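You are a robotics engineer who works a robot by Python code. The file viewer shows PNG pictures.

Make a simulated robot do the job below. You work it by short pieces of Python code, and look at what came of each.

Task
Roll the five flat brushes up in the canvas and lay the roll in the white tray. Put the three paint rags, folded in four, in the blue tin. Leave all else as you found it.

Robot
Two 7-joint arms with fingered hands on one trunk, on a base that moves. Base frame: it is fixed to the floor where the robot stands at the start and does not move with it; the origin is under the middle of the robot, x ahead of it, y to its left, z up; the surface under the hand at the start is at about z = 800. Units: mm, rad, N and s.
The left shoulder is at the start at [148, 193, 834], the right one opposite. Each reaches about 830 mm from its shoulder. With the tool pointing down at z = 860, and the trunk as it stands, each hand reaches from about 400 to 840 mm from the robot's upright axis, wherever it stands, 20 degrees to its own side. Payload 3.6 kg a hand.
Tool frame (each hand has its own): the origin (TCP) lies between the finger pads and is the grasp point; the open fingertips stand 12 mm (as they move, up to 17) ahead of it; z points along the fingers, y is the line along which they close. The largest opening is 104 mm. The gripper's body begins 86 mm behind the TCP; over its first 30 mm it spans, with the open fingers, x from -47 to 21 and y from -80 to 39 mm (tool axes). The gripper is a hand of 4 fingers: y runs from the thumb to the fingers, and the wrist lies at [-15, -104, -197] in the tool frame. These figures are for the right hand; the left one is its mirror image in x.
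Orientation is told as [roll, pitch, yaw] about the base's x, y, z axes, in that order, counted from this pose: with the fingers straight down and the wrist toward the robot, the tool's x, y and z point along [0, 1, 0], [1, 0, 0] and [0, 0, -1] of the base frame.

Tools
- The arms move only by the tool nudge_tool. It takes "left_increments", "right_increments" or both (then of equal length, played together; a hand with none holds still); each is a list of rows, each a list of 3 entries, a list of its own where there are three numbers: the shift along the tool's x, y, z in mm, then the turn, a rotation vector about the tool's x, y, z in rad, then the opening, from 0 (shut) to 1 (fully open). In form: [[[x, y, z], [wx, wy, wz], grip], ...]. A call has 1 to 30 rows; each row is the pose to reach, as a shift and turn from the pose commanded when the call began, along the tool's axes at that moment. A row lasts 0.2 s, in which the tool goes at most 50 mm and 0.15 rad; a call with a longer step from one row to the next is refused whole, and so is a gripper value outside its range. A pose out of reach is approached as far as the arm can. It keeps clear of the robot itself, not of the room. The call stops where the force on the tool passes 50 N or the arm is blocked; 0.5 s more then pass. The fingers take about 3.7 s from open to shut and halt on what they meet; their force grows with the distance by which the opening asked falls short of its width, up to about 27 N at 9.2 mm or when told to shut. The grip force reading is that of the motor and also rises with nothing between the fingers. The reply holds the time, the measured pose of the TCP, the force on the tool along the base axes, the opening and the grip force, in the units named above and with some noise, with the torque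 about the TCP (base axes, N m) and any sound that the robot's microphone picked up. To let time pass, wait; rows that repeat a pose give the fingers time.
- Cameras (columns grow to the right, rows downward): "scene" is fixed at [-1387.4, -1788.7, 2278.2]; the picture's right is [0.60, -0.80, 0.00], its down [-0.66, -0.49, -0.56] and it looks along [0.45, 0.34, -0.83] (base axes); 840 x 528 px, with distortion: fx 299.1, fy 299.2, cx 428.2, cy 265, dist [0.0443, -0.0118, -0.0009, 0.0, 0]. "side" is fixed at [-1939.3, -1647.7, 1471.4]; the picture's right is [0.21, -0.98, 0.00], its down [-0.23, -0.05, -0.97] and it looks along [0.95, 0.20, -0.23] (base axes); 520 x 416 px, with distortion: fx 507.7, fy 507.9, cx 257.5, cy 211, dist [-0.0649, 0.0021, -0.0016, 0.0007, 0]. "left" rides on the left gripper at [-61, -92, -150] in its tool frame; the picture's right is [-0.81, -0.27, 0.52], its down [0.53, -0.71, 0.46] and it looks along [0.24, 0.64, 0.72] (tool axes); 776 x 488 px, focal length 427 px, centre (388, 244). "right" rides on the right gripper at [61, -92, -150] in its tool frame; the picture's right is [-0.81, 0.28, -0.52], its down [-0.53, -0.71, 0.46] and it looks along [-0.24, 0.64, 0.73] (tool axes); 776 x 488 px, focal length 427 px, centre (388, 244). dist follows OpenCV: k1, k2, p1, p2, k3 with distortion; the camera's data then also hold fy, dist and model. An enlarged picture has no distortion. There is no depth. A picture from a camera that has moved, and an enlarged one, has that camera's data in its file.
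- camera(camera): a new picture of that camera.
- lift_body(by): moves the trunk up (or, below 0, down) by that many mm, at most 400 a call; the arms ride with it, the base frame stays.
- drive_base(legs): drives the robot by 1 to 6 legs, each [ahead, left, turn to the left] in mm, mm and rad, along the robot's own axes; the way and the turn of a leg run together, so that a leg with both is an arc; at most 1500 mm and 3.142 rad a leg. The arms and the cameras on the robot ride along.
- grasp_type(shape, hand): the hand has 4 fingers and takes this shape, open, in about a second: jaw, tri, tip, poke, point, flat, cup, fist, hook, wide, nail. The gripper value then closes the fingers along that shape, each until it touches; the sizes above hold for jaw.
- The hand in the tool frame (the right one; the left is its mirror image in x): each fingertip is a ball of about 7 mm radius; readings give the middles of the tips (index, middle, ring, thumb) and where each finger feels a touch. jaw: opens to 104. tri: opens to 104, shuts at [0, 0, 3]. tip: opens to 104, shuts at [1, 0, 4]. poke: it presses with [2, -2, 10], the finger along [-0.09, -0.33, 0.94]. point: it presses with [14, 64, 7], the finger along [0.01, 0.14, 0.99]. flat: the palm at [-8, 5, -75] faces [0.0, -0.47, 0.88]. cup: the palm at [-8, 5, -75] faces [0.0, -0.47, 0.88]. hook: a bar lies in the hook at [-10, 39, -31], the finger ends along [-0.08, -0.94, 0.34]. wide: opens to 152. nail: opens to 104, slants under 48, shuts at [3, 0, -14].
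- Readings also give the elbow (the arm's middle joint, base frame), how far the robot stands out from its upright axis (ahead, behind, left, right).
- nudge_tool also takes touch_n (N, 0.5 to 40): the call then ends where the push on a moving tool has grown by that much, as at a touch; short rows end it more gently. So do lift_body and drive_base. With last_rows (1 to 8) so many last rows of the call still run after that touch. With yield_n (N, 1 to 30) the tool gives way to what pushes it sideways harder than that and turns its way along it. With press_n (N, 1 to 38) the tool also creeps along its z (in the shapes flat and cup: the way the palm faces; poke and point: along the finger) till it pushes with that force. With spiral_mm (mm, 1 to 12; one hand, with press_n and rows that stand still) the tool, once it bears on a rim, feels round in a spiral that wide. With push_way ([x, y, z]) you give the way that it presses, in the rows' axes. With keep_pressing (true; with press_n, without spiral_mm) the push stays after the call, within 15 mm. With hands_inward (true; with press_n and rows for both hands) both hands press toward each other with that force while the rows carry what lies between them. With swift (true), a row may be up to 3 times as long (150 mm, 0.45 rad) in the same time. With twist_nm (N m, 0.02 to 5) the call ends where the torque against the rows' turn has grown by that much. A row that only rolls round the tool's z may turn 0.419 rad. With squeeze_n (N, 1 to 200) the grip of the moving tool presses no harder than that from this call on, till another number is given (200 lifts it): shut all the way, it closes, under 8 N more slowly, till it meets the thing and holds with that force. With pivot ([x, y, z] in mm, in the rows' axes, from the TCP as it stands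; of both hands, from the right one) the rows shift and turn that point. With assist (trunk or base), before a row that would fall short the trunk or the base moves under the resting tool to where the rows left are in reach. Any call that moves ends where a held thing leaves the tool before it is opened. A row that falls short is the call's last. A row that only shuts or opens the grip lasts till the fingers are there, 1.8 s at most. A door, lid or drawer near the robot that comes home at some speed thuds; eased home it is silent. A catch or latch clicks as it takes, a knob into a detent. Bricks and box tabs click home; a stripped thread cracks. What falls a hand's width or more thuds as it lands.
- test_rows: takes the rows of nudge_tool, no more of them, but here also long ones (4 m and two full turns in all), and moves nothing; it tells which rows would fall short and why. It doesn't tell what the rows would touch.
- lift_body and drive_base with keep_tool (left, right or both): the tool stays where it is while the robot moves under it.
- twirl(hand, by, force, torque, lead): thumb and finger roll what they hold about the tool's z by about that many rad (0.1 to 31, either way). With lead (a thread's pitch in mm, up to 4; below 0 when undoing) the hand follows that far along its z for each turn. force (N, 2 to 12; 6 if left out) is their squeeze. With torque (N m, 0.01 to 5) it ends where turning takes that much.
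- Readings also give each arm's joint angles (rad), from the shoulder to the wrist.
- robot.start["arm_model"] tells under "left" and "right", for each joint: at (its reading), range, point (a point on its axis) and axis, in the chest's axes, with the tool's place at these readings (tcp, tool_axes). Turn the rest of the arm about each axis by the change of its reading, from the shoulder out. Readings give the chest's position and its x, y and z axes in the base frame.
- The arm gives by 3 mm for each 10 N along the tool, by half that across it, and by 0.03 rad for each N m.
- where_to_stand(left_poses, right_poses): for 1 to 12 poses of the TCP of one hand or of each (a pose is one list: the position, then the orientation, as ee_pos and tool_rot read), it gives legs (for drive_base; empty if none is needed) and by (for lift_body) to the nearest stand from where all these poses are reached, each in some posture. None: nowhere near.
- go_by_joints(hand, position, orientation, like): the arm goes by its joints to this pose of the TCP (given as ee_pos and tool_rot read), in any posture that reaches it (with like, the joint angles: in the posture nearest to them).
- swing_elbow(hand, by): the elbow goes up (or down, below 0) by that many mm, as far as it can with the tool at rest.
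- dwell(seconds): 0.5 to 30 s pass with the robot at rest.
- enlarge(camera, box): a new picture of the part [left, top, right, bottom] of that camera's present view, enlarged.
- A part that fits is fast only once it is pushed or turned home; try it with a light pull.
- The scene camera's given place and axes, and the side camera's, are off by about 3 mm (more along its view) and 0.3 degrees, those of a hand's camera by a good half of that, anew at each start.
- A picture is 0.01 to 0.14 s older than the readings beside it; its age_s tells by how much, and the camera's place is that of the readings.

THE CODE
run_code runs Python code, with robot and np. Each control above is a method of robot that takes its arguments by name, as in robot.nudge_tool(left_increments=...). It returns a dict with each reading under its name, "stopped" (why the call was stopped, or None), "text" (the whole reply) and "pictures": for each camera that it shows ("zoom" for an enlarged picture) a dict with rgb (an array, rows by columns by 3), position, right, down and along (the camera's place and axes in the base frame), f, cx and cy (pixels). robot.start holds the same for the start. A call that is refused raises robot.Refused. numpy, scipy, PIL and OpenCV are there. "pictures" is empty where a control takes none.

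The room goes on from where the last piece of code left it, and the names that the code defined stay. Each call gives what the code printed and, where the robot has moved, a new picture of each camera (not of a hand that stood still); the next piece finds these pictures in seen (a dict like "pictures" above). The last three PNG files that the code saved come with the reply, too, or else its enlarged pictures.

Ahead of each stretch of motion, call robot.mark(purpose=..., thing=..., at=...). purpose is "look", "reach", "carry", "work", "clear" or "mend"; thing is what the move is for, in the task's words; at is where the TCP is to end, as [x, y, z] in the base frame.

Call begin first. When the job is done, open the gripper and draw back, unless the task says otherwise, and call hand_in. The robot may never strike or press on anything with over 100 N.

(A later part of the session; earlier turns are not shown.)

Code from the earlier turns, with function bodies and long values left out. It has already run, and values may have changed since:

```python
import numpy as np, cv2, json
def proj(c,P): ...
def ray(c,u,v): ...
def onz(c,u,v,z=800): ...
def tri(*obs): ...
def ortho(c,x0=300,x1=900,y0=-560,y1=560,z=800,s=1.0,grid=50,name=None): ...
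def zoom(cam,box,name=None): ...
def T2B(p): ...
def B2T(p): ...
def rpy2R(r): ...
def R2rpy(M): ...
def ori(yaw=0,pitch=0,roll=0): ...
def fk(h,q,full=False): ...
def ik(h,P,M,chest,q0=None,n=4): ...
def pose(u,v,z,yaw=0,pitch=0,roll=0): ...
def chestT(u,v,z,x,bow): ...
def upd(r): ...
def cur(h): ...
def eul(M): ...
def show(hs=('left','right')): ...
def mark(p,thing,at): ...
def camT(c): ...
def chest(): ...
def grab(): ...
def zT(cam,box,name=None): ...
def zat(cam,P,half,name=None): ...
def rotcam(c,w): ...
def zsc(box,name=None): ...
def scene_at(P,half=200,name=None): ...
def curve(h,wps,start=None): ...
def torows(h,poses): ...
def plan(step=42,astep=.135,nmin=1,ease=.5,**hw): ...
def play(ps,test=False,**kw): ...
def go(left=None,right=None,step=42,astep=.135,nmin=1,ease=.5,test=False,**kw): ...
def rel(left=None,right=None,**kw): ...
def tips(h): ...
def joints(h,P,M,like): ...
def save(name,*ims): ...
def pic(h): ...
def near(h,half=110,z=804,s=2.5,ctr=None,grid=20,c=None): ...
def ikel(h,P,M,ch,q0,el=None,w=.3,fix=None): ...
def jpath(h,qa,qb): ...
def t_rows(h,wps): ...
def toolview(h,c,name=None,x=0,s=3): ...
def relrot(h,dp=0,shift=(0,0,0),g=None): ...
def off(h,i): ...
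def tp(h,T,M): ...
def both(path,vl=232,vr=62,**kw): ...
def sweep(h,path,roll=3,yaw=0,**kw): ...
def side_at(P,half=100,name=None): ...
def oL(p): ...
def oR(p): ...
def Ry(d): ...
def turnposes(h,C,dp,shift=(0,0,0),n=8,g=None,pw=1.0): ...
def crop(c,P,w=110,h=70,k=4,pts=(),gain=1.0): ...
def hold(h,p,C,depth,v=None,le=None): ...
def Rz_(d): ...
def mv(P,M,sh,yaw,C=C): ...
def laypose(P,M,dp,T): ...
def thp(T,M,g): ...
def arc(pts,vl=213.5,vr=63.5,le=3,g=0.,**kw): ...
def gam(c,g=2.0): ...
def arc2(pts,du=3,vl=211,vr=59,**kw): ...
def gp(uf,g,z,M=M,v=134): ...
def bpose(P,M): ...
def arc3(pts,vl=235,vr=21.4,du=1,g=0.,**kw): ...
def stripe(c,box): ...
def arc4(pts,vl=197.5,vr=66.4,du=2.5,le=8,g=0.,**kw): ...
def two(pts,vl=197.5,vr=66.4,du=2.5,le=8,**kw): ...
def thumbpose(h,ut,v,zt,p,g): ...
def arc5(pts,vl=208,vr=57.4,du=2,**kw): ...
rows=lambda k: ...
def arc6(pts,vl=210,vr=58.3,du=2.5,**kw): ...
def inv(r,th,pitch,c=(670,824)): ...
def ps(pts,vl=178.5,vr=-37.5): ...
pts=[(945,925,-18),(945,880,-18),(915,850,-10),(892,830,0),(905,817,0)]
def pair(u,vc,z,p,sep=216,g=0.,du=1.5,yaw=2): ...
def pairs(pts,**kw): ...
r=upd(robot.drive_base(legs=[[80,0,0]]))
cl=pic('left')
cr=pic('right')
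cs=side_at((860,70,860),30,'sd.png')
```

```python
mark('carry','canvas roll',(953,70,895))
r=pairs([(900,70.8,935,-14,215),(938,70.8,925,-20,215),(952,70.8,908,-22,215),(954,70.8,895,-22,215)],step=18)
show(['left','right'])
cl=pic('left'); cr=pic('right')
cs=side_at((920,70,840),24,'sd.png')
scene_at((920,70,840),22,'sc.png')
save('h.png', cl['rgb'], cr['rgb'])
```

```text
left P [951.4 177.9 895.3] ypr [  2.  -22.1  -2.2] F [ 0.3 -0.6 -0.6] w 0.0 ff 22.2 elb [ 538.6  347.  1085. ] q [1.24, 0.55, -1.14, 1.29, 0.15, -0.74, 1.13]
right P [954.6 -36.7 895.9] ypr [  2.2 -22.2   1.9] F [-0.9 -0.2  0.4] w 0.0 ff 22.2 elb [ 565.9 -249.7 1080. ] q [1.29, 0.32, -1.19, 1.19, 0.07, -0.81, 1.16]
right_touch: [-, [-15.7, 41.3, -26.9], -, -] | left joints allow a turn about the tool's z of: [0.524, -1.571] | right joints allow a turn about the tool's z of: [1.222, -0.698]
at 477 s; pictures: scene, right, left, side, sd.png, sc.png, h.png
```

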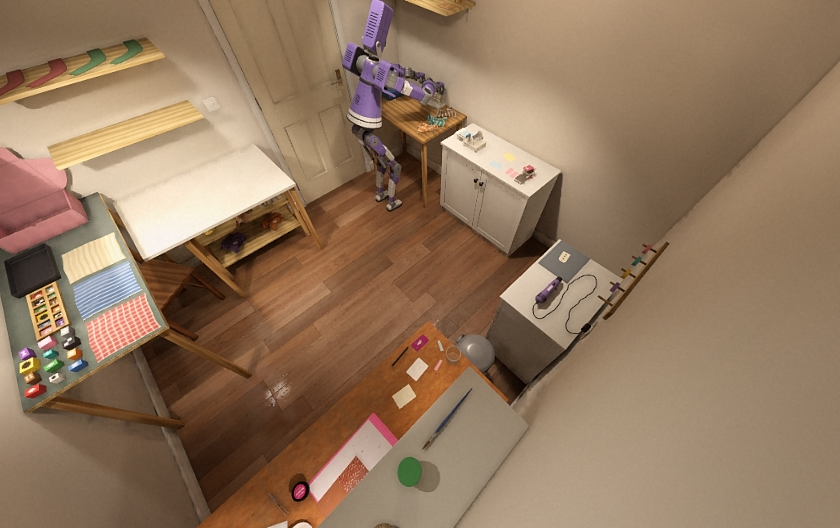

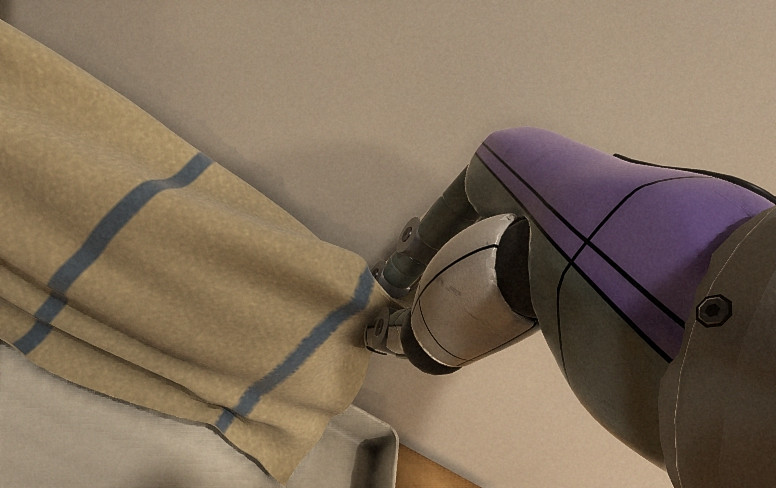

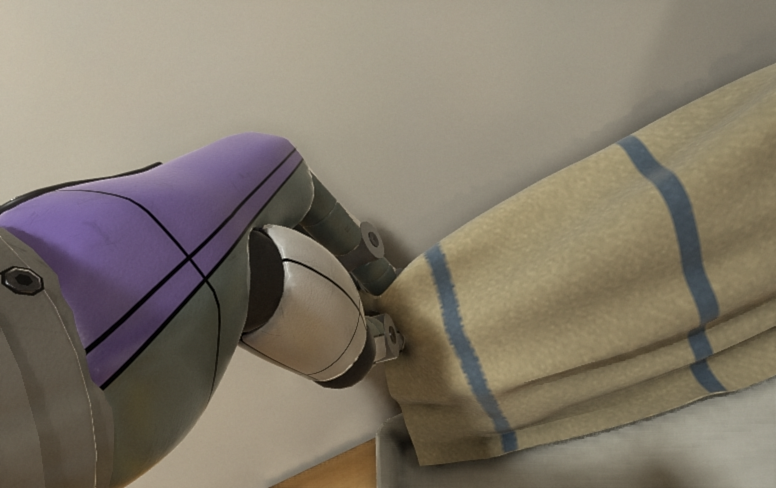

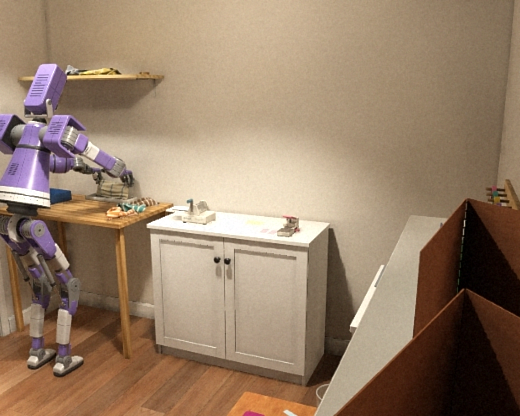

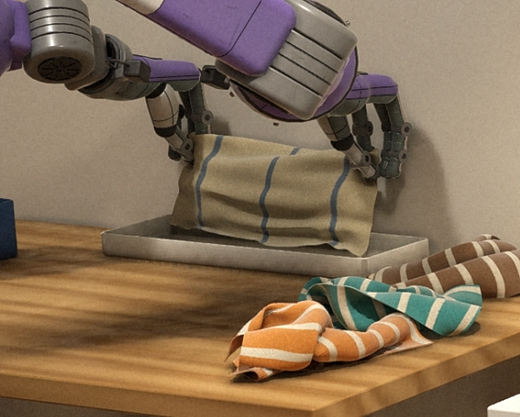

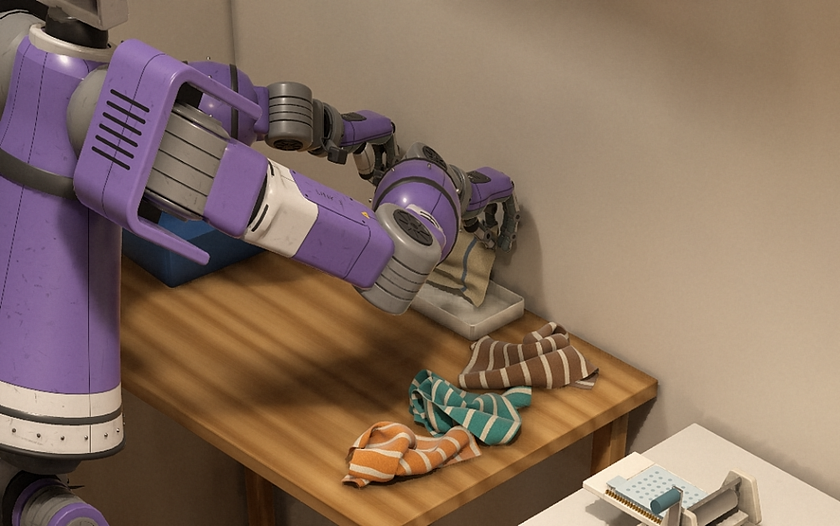

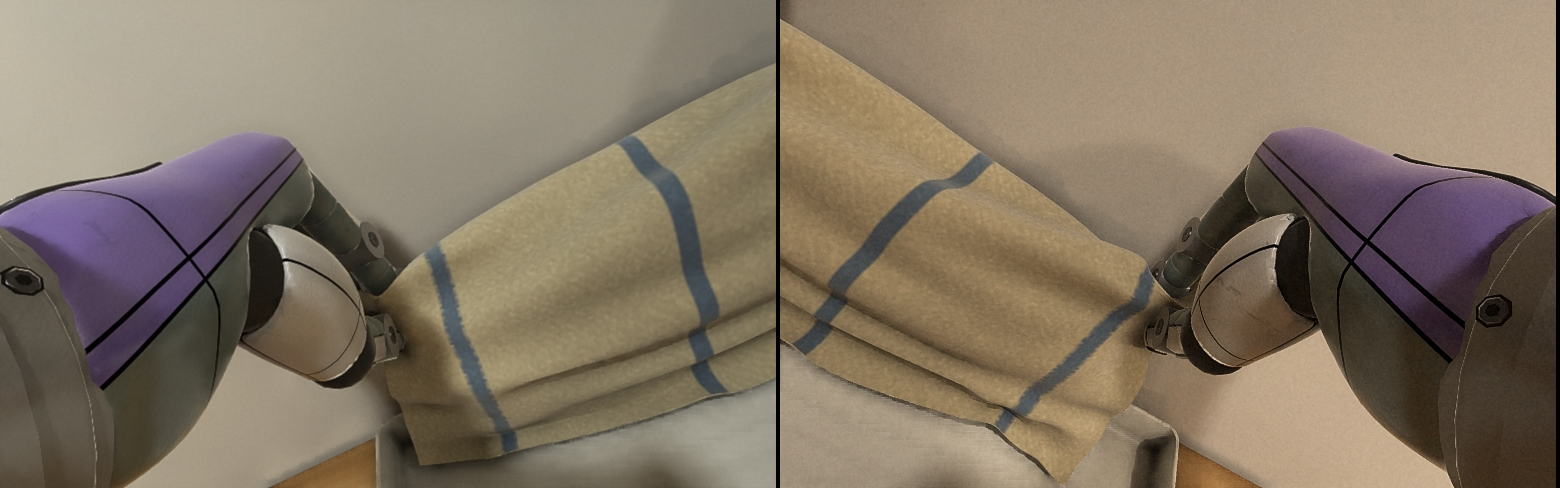

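```python
print(tri((cl,713,392),(cr,22,350)))
print(tri((cl,713,392),(cr,22,350),(cs,266,243)))
print('R stripe',tri((cr,220,429),(cs,336,245)))
print('R corner',tri((cr,281,483),(cs,361,256)))
print('L stripe',tri((cl,509,451),(cs,200,229)))
print('L corner',tri((cl,420,464),(cs,172,223)))
print('ridge1',tri((cl,708,318),(cr,57,288)))
print('ridge2',tri((cl,702,355),(cr,44,322)))
print('top',tri((cl,625,138),(cr,205,156)))
```

```text
(array([925.8,  81.2, 812.9]), [np.float64(1.8020567208192266), np.float64(1.802056720819504)])
(array([927. ,  80.1, 813. ]), [np.float64(3.1368056207340045), np.float64(1.3375479240773016), np.float64(3.160149102483293)])
R stripe (array([934.2,  -4.3, 816.9]), [np.float64(0.9438838172186789), np.float64(0.9438838172186889)])
R corner (array([927.6, -40.5, 810.3]), [np.float64(0.17792202211735433), np.float64(0.17792202211735764)])
L stripe (array([930.6, 165. , 821. ]), [np.float64(2.418757421711388), np.float64(2.4187574217110996)])
L corner (array([941.3, 209.8, 822.3]), [np.float64(2.523479742260945), np.float64(2.5234797422608923)])
ridge1 (array([923.4,  74.7, 857.7]), [np.float64(1.7428407527337253), np.float64(1.7428407527338803)])
ridge2 (array([929.9,  78.5, 829.9]), [np.float64(1.1293147665785075), np.float64(1.129314766578343)])
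top (array([970.6,  62.2, 909.1]), [np.float64(1.3151988948689715), np.float64(1.315198894868893)])
at 477 s; pictures: none, as the robot has not moved
```

```python
mark('carry','canvas roll',(952,70,894))
r=pairs([(952,70.8,894,-36,215)],step=10,astep=.09)
show(['left','right'])
cl=pic('left'); cr=pic('right')
cs=side_at((920,70,840),24,'sd.png')
save('h.png', cl['rgb'], cr['rgb'])
```

```text
left P [951.  178.6 894.9] ypr [  1.8 -35.9  -1.9] F [ 0.3 -0.8 -0.8] w 0.0 ff 21.7 elb [ 510.5  345.  1050. ] q [1.07, 0.54, -1.03, 1.33, -0.37, -0.65, 1.43]
right P [954.5 -36.8 894.2] ypr [  1.5 -35.9   2.2] F [ 2.1  0.3 -0.1] w 0.0 ff 22.4 elb [ 539.6 -250.5 1045. ] q [1.14, 0.32, -1.12, 1.23, -0.42, -0.73, 1.45]
left joints allow a turn about the tool's z of: [2.094, -2.269] | right joints allow a turn about the tool's z of: [1.571, -1.92]
at 478 s; pictures: scene, right, left, side, sd.png, h.png
```

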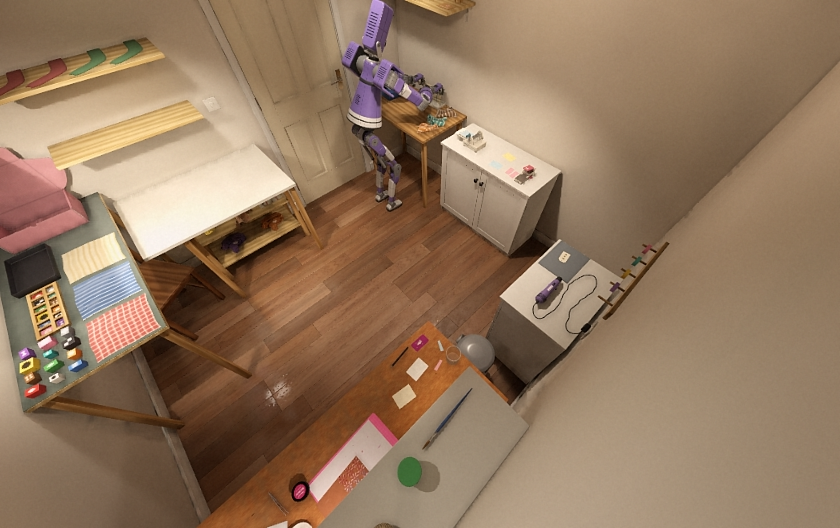

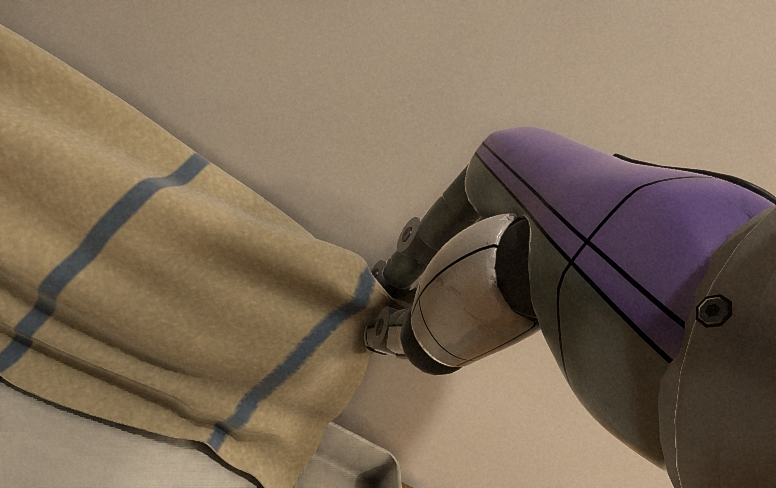

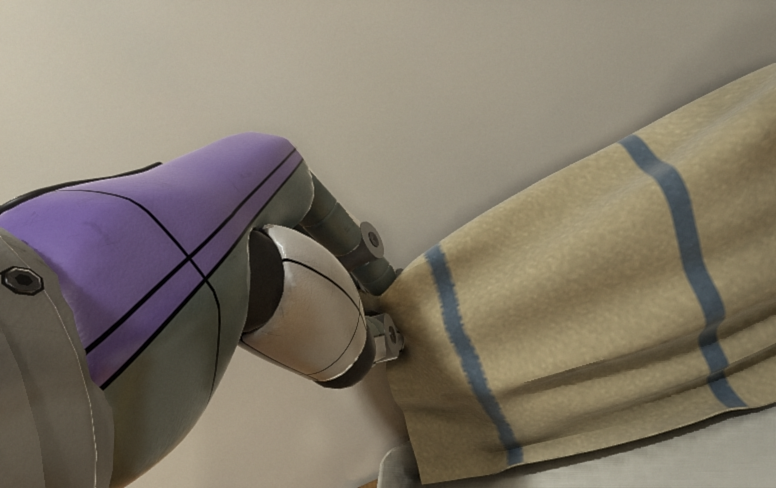

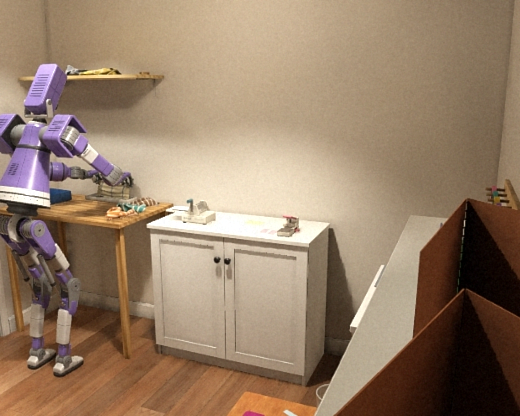

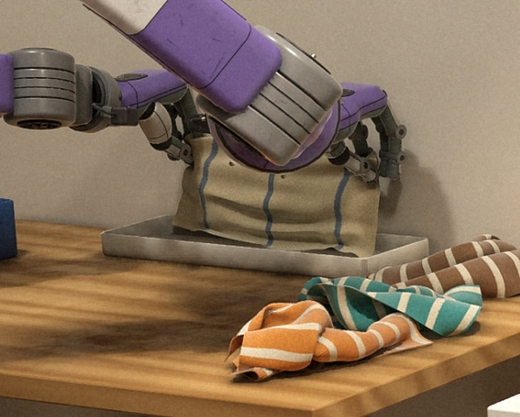

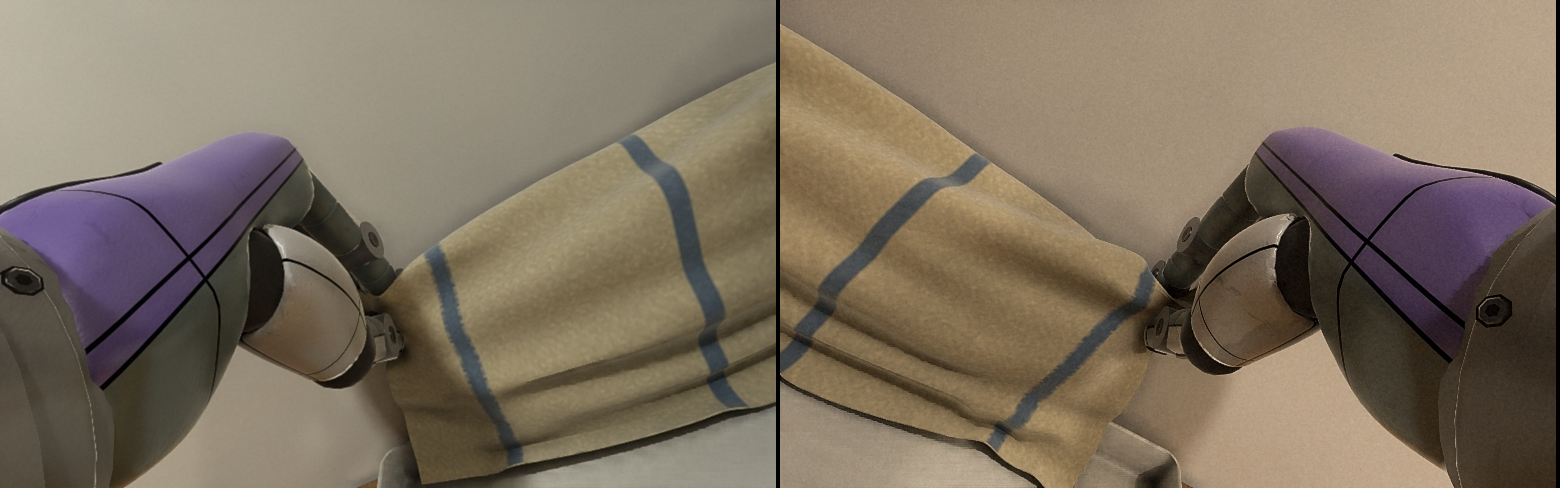

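```python
print(tri((cl,733,407),(cs,270,246)), tri((cr,213,448),(cs,340,250)), tri((cl,516,464),(cs,206,233)))
mark('carry','canvas roll',(902,70,862))
rows=[((-16,0,-11),0.),((-34,0,-22),0.),((-46,0,-29),0.),((-50,0,-32),0.)]
r=rel(left=rows,right=rows)
show(['left','right'])
cl=pic('left'); cr=pic('right')
cs=side_at((920,70,840),24,'sd.png')
scene_at((920,40,830),16,'sc.png')
save('h.png', cl['rgb'], cr['rgb'])
```

```text
(array([935.6,  80.6, 807.7]), [np.float64(2.3687210224694226), np.float64(2.3687210224697606)]) (array([943.1,  -3.5, 810.7]), [np.float64(0.4690609392866099), np.float64(0.46906093928657205)]) (array([942.6, 166.5, 814.3]), [np.float64(1.6749733145456018), np.float64(1.6749733145458432)])
left P [901.  178.6 862.1] ypr [  1.8 -35.8  -1.9] F [ 0.5 -0.4 -0.6] w 0.0 ff 21.9 elb [ 475.1  360.9 1031. ] q [0.93, 0.59, -1.02, 1.47, -0.5, -0.71, 1.52]
right P [904.  -36.4 861.9] ypr [  1.5 -35.9   2.2] F [2.2 0.1 0.2] w 0.0 ff 21.8 elb [ 509.2 -268.2 1023. ] q [1.02, 0.38, -1.15, 1.38, -0.53, -0.81, 1.52]
left joints allow a turn about the tool's z of: [5.585, -3.142] | right joints allow a turn about the tool's z of: [2.618, -5.76]
at 479 s; pictures: scene, right, left, side, sd.png, sc.png, h.png
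```

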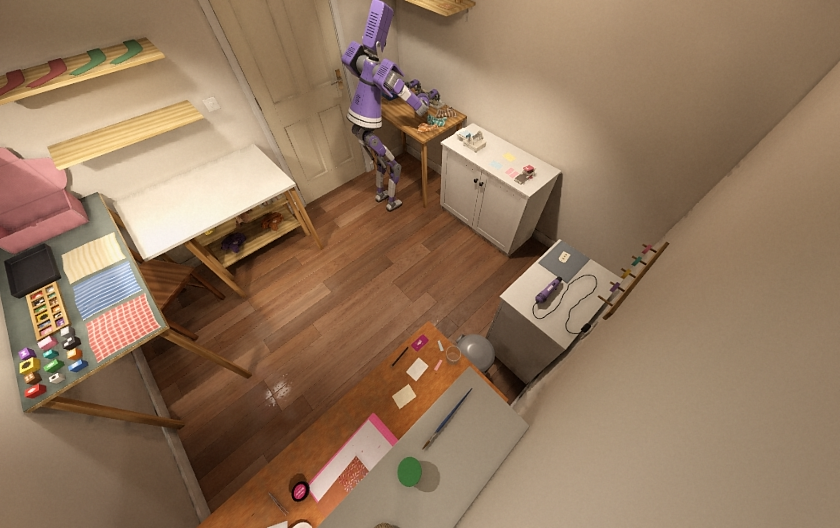

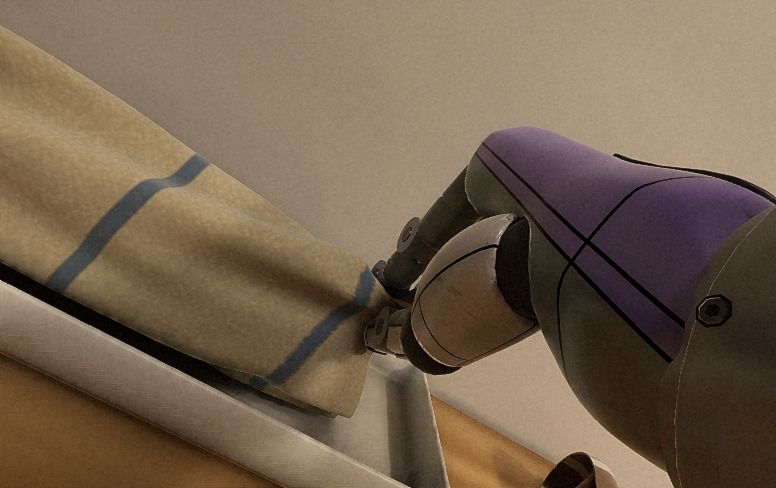

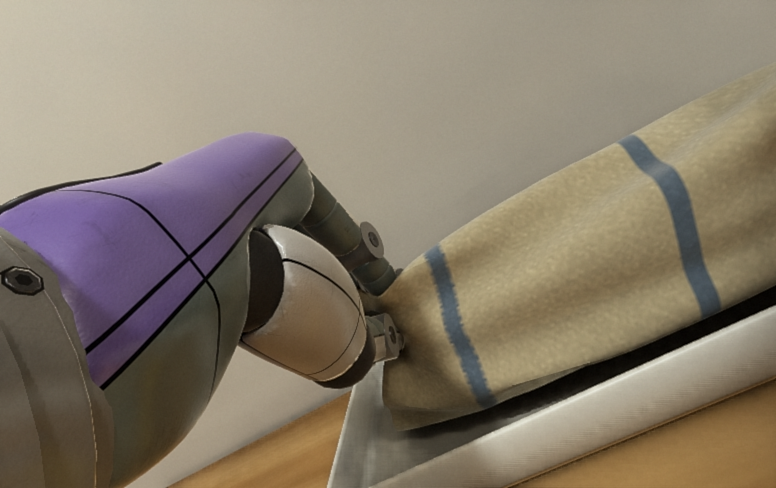

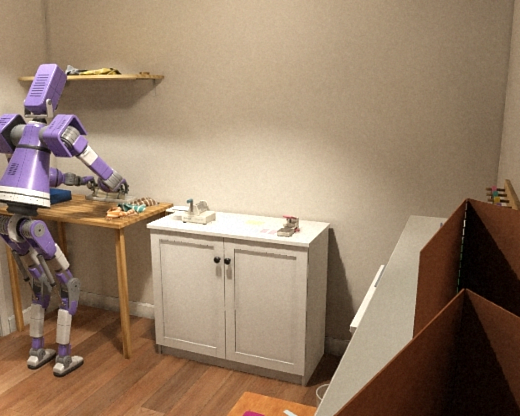

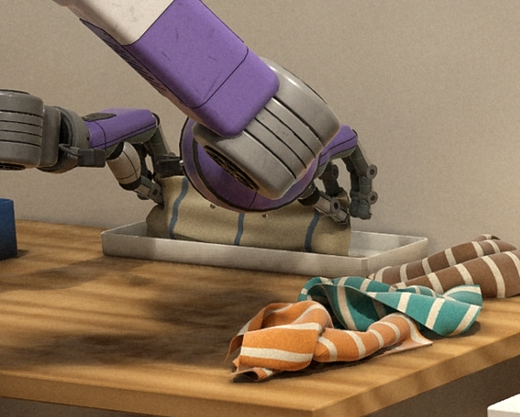

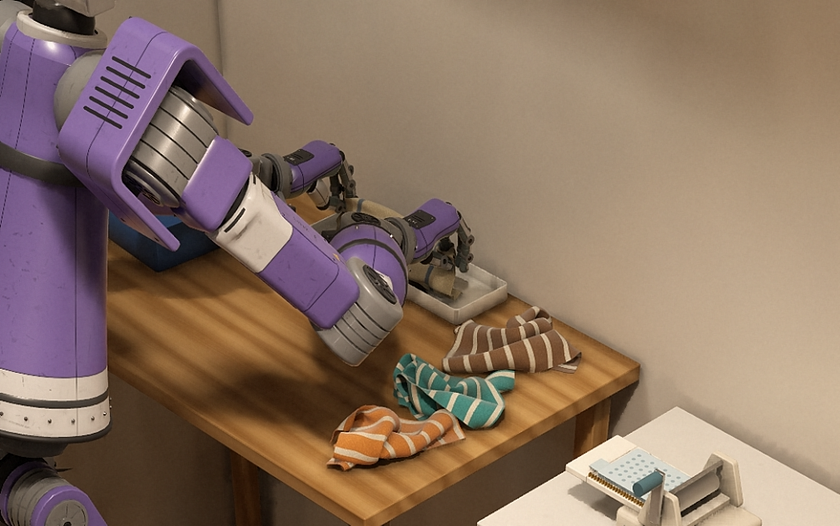

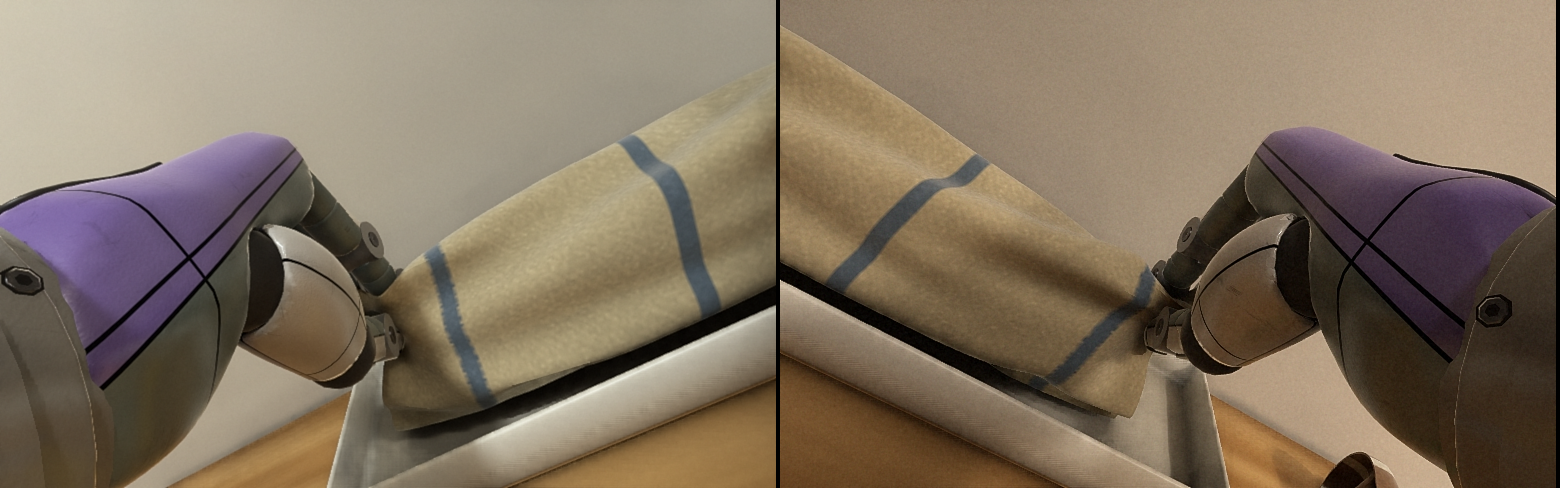

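```python
mark('carry','canvas roll',(914,70,820))
r=pairs([(895,70.8,854,-36,215),(901,70.8,846,-24,215),(908,70.8,837,-12,215),(912,70.8,828,-2,215),(913,70.8,820,2,215)],step=8,astep=.1)
show(['left','right'])
cl=pic('left'); cr=pic('right')
cs=side_at((920,70,830),24,'sd.png')
scene_at((920,40,830),16,'sc.png')
save('h.png', cl['rgb'], cr['rgb'])
```

```text
left P [910.8 178.6 820.2] ypr [ 2.3  1.8 -2. ] F [ 0.7 -1.2  1.5] w 0.0 ff 21.7 elb [ 560.   318.4 1094. ] q [1.32, 0.45, -1.23, 1.04, 0.68, -0.85, 0.79]
right P [914.  -37.  821.4] ypr [2.  1.8 2.2] F [ 0.4 -0.1  2.9] w 0.0 ff 22.5 elb [ 579.8 -214.7 1088. ] q [1.33, 0.21, -1.21, 0.91, 0.58, -0.9, 0.81]
left joints allow a turn about the tool's z of: [0.524, -1.047] | right joints allow a turn about the tool's z of: [0.698, -0.524]
at 484 s; pictures: scene, right, left, side, sd.png, sc.png, h.png
```

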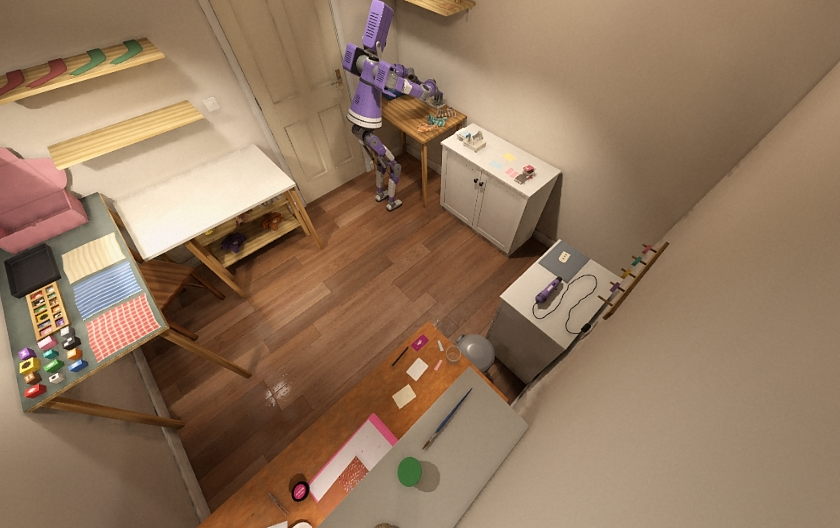

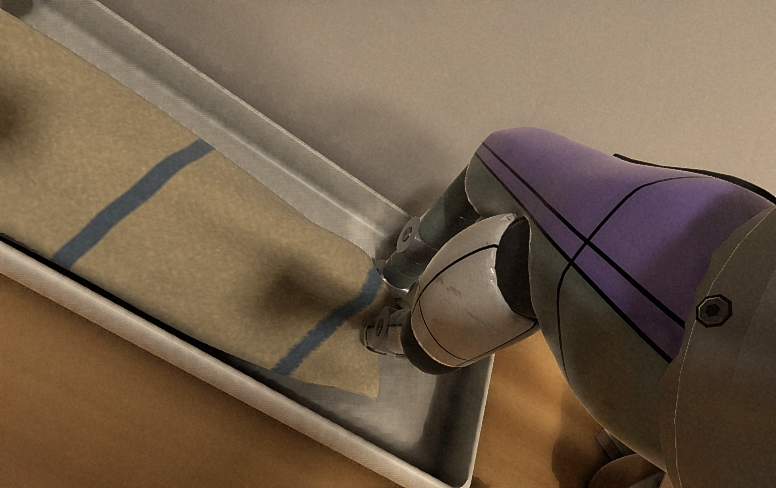

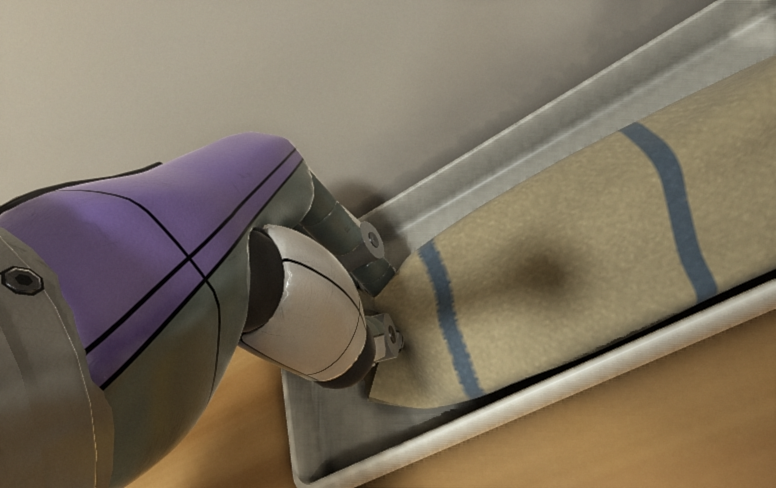

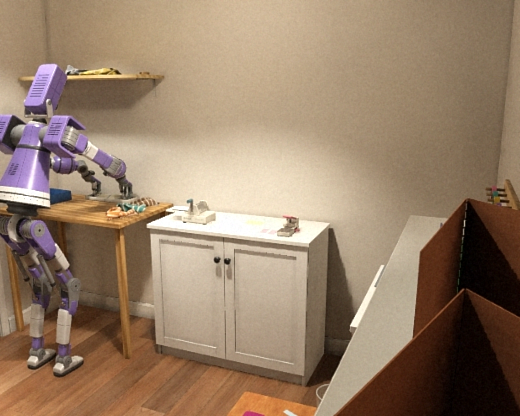

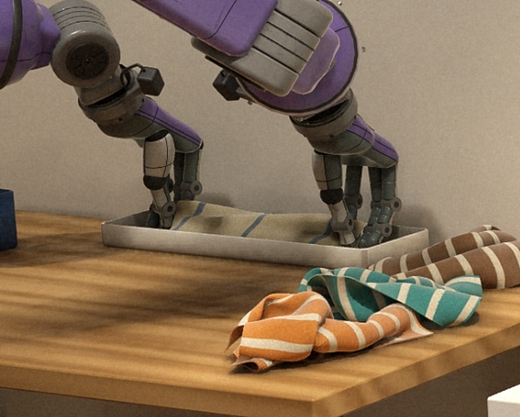

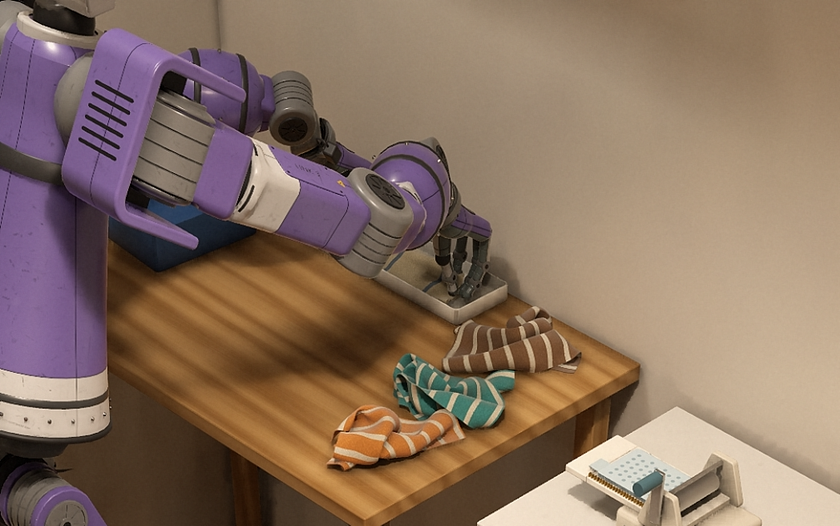

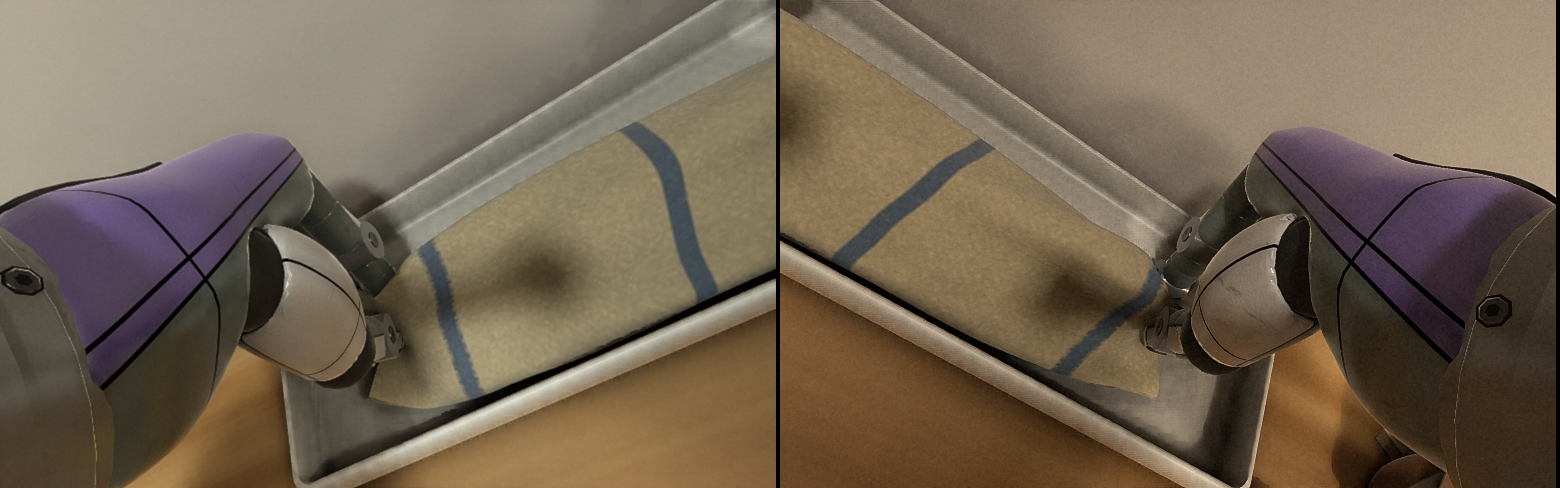

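```python
mark('clear','canvas roll',(790,60,930))
L=[(np.array([910,179,822.]),ori(2,1,-2),0.12),(np.array([910,181,825.]),ori(2,0,-2),0.24),(np.array([908,184,850.]),ori(2,-2,-2),0.3),(np.array([880,186,895.]),ori(1,-4,-2),0.35),(np.array([790,170,935.]),ori(0,0,-2),0.35)]
R=[(np.array([913,-37.5,823.]),ori(2,1,2),0.12),(np.array([913,-39.5,826.]),ori(2,0,2),0.24),(np.array([911,-43,851.]),ori(2,-2,2),0.3),(np.array([882,-60,896.]),ori(2,-4,2),0.35),(np.array([790,-130,945.]),ori(10,0,2),0.35)]
r=rel(left=[((0,0.5,1),.12),((0,1,2),.24),((0,2,4),.26)],right=[((0,-.5,1),.12),((0,-1,2),.24),((0,-2,4),.26)])
r=go(L[2:],R[2:],step=28)
show(['left','right'])
cl=pic('left'); cr=pic('right')
cs=side_at((920,70,830),24,'sd.png')
scene_at((900,0,830),16,'sc.png')
save('h.png', cl['rgb'], cr['rgb'])
```

```text
left P [790.4 170.  935.9] ypr [-0.1  0.  -2. ] F [ 0.8 -0.3 -0.2] w 35.1 ff 0.0 elb [ 507.1  419.6 1128. ] q [1.31, 0.83, -1.19, 1.92, 0.63, -1.26, 1.08]
right P [ 789.8 -130.1  945.2] ypr [10.  -0.2  2.3] F [ 0.1 -0.3  0.3] w 36.1 ff 0.0 elb [ 505.5 -392.8 1125. ] q [1.28, 0.84, -1.12, 1.92, 0.72, -1.19, 0.87]
left joints allow a turn about the tool's z of: [3.491, -2.269] | right joints allow a turn about the tool's z of: [2.443, -3.316]
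at 488 s; pictures: scene, right, left, side, sd.png, sc.png, h.png
```

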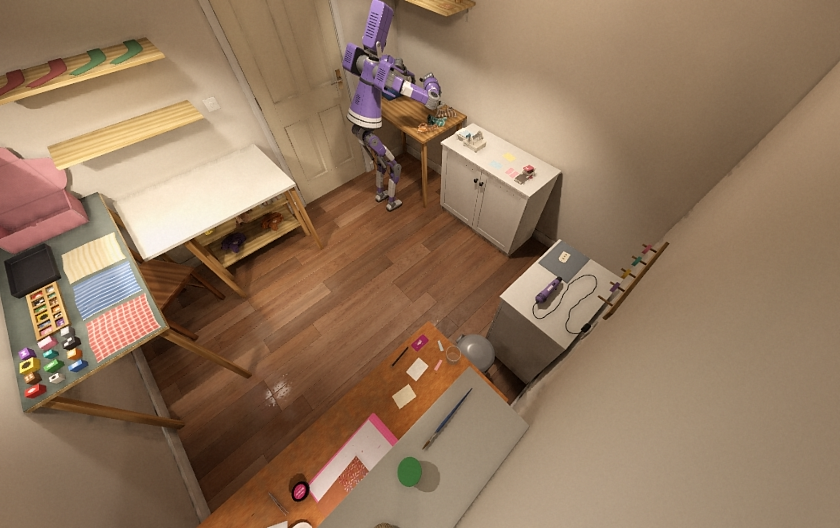

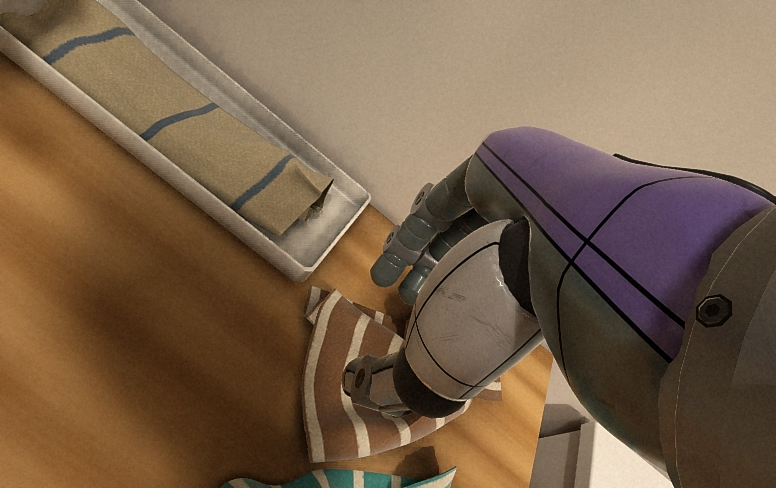

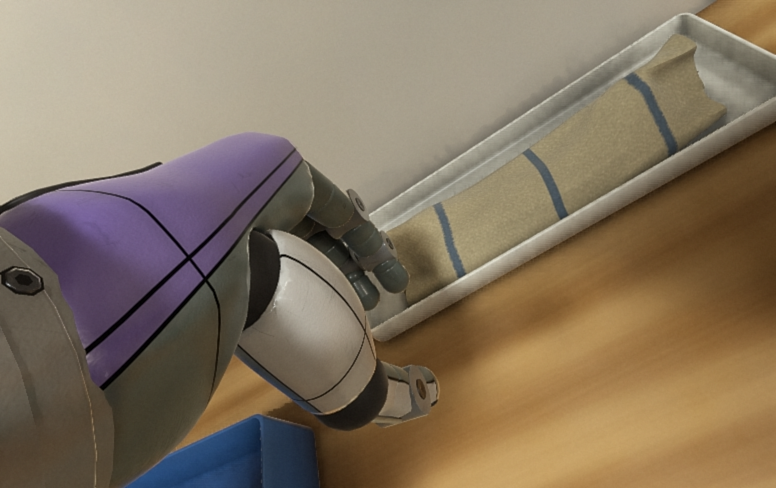

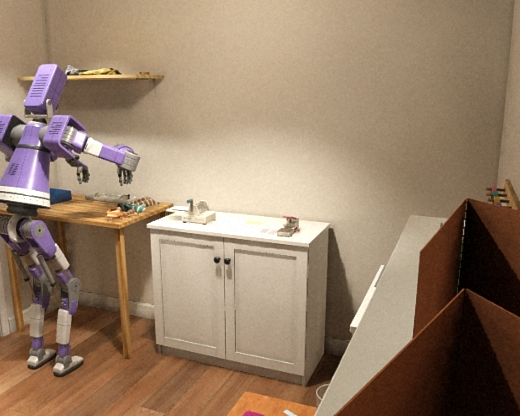

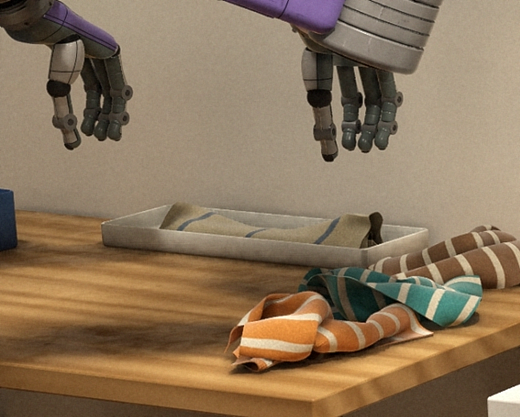

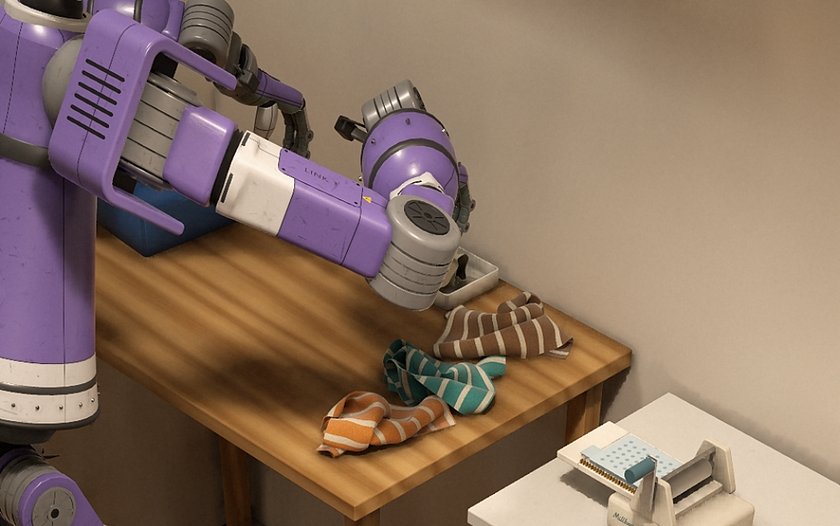

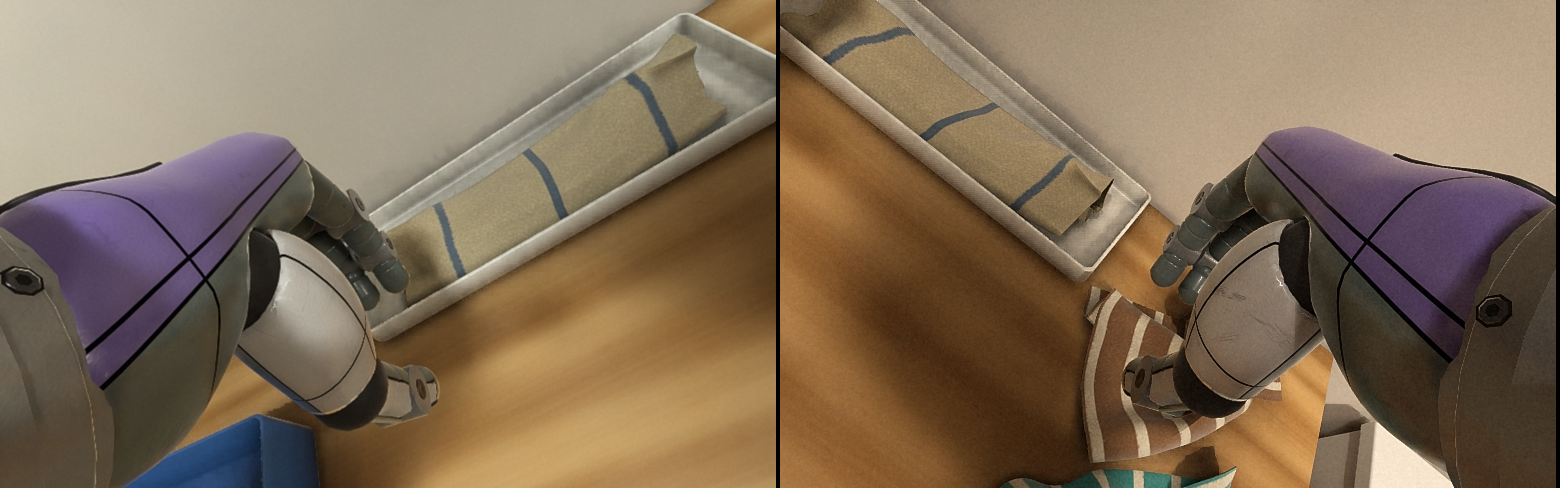

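```python
z1=zat('right',(905,-45,820),65,'a.png')
z2=scene_at((730,-220,815),22,'b.png')
z3=side_at((700,-220,815),30,'c.png')
import PIL.Image as I
im=z2['rgb']; print(im.shape)
save('b.png', cv2.resize(im[130:430,200:660],None,fx=3,fy=3,interpolation=cv2.INTER_CUBIC))
im=z3['rgb']; print(im.shape)
save('c.png', cv2.resize(im[120:290,110:450],None,fx=4,fy=4,interpolation=cv2.INTER_CUBIC))
```

```text
(526, 840, 3)
(417, 520, 3)
at 488 s; pictures: a.png, b.png, c.png
```

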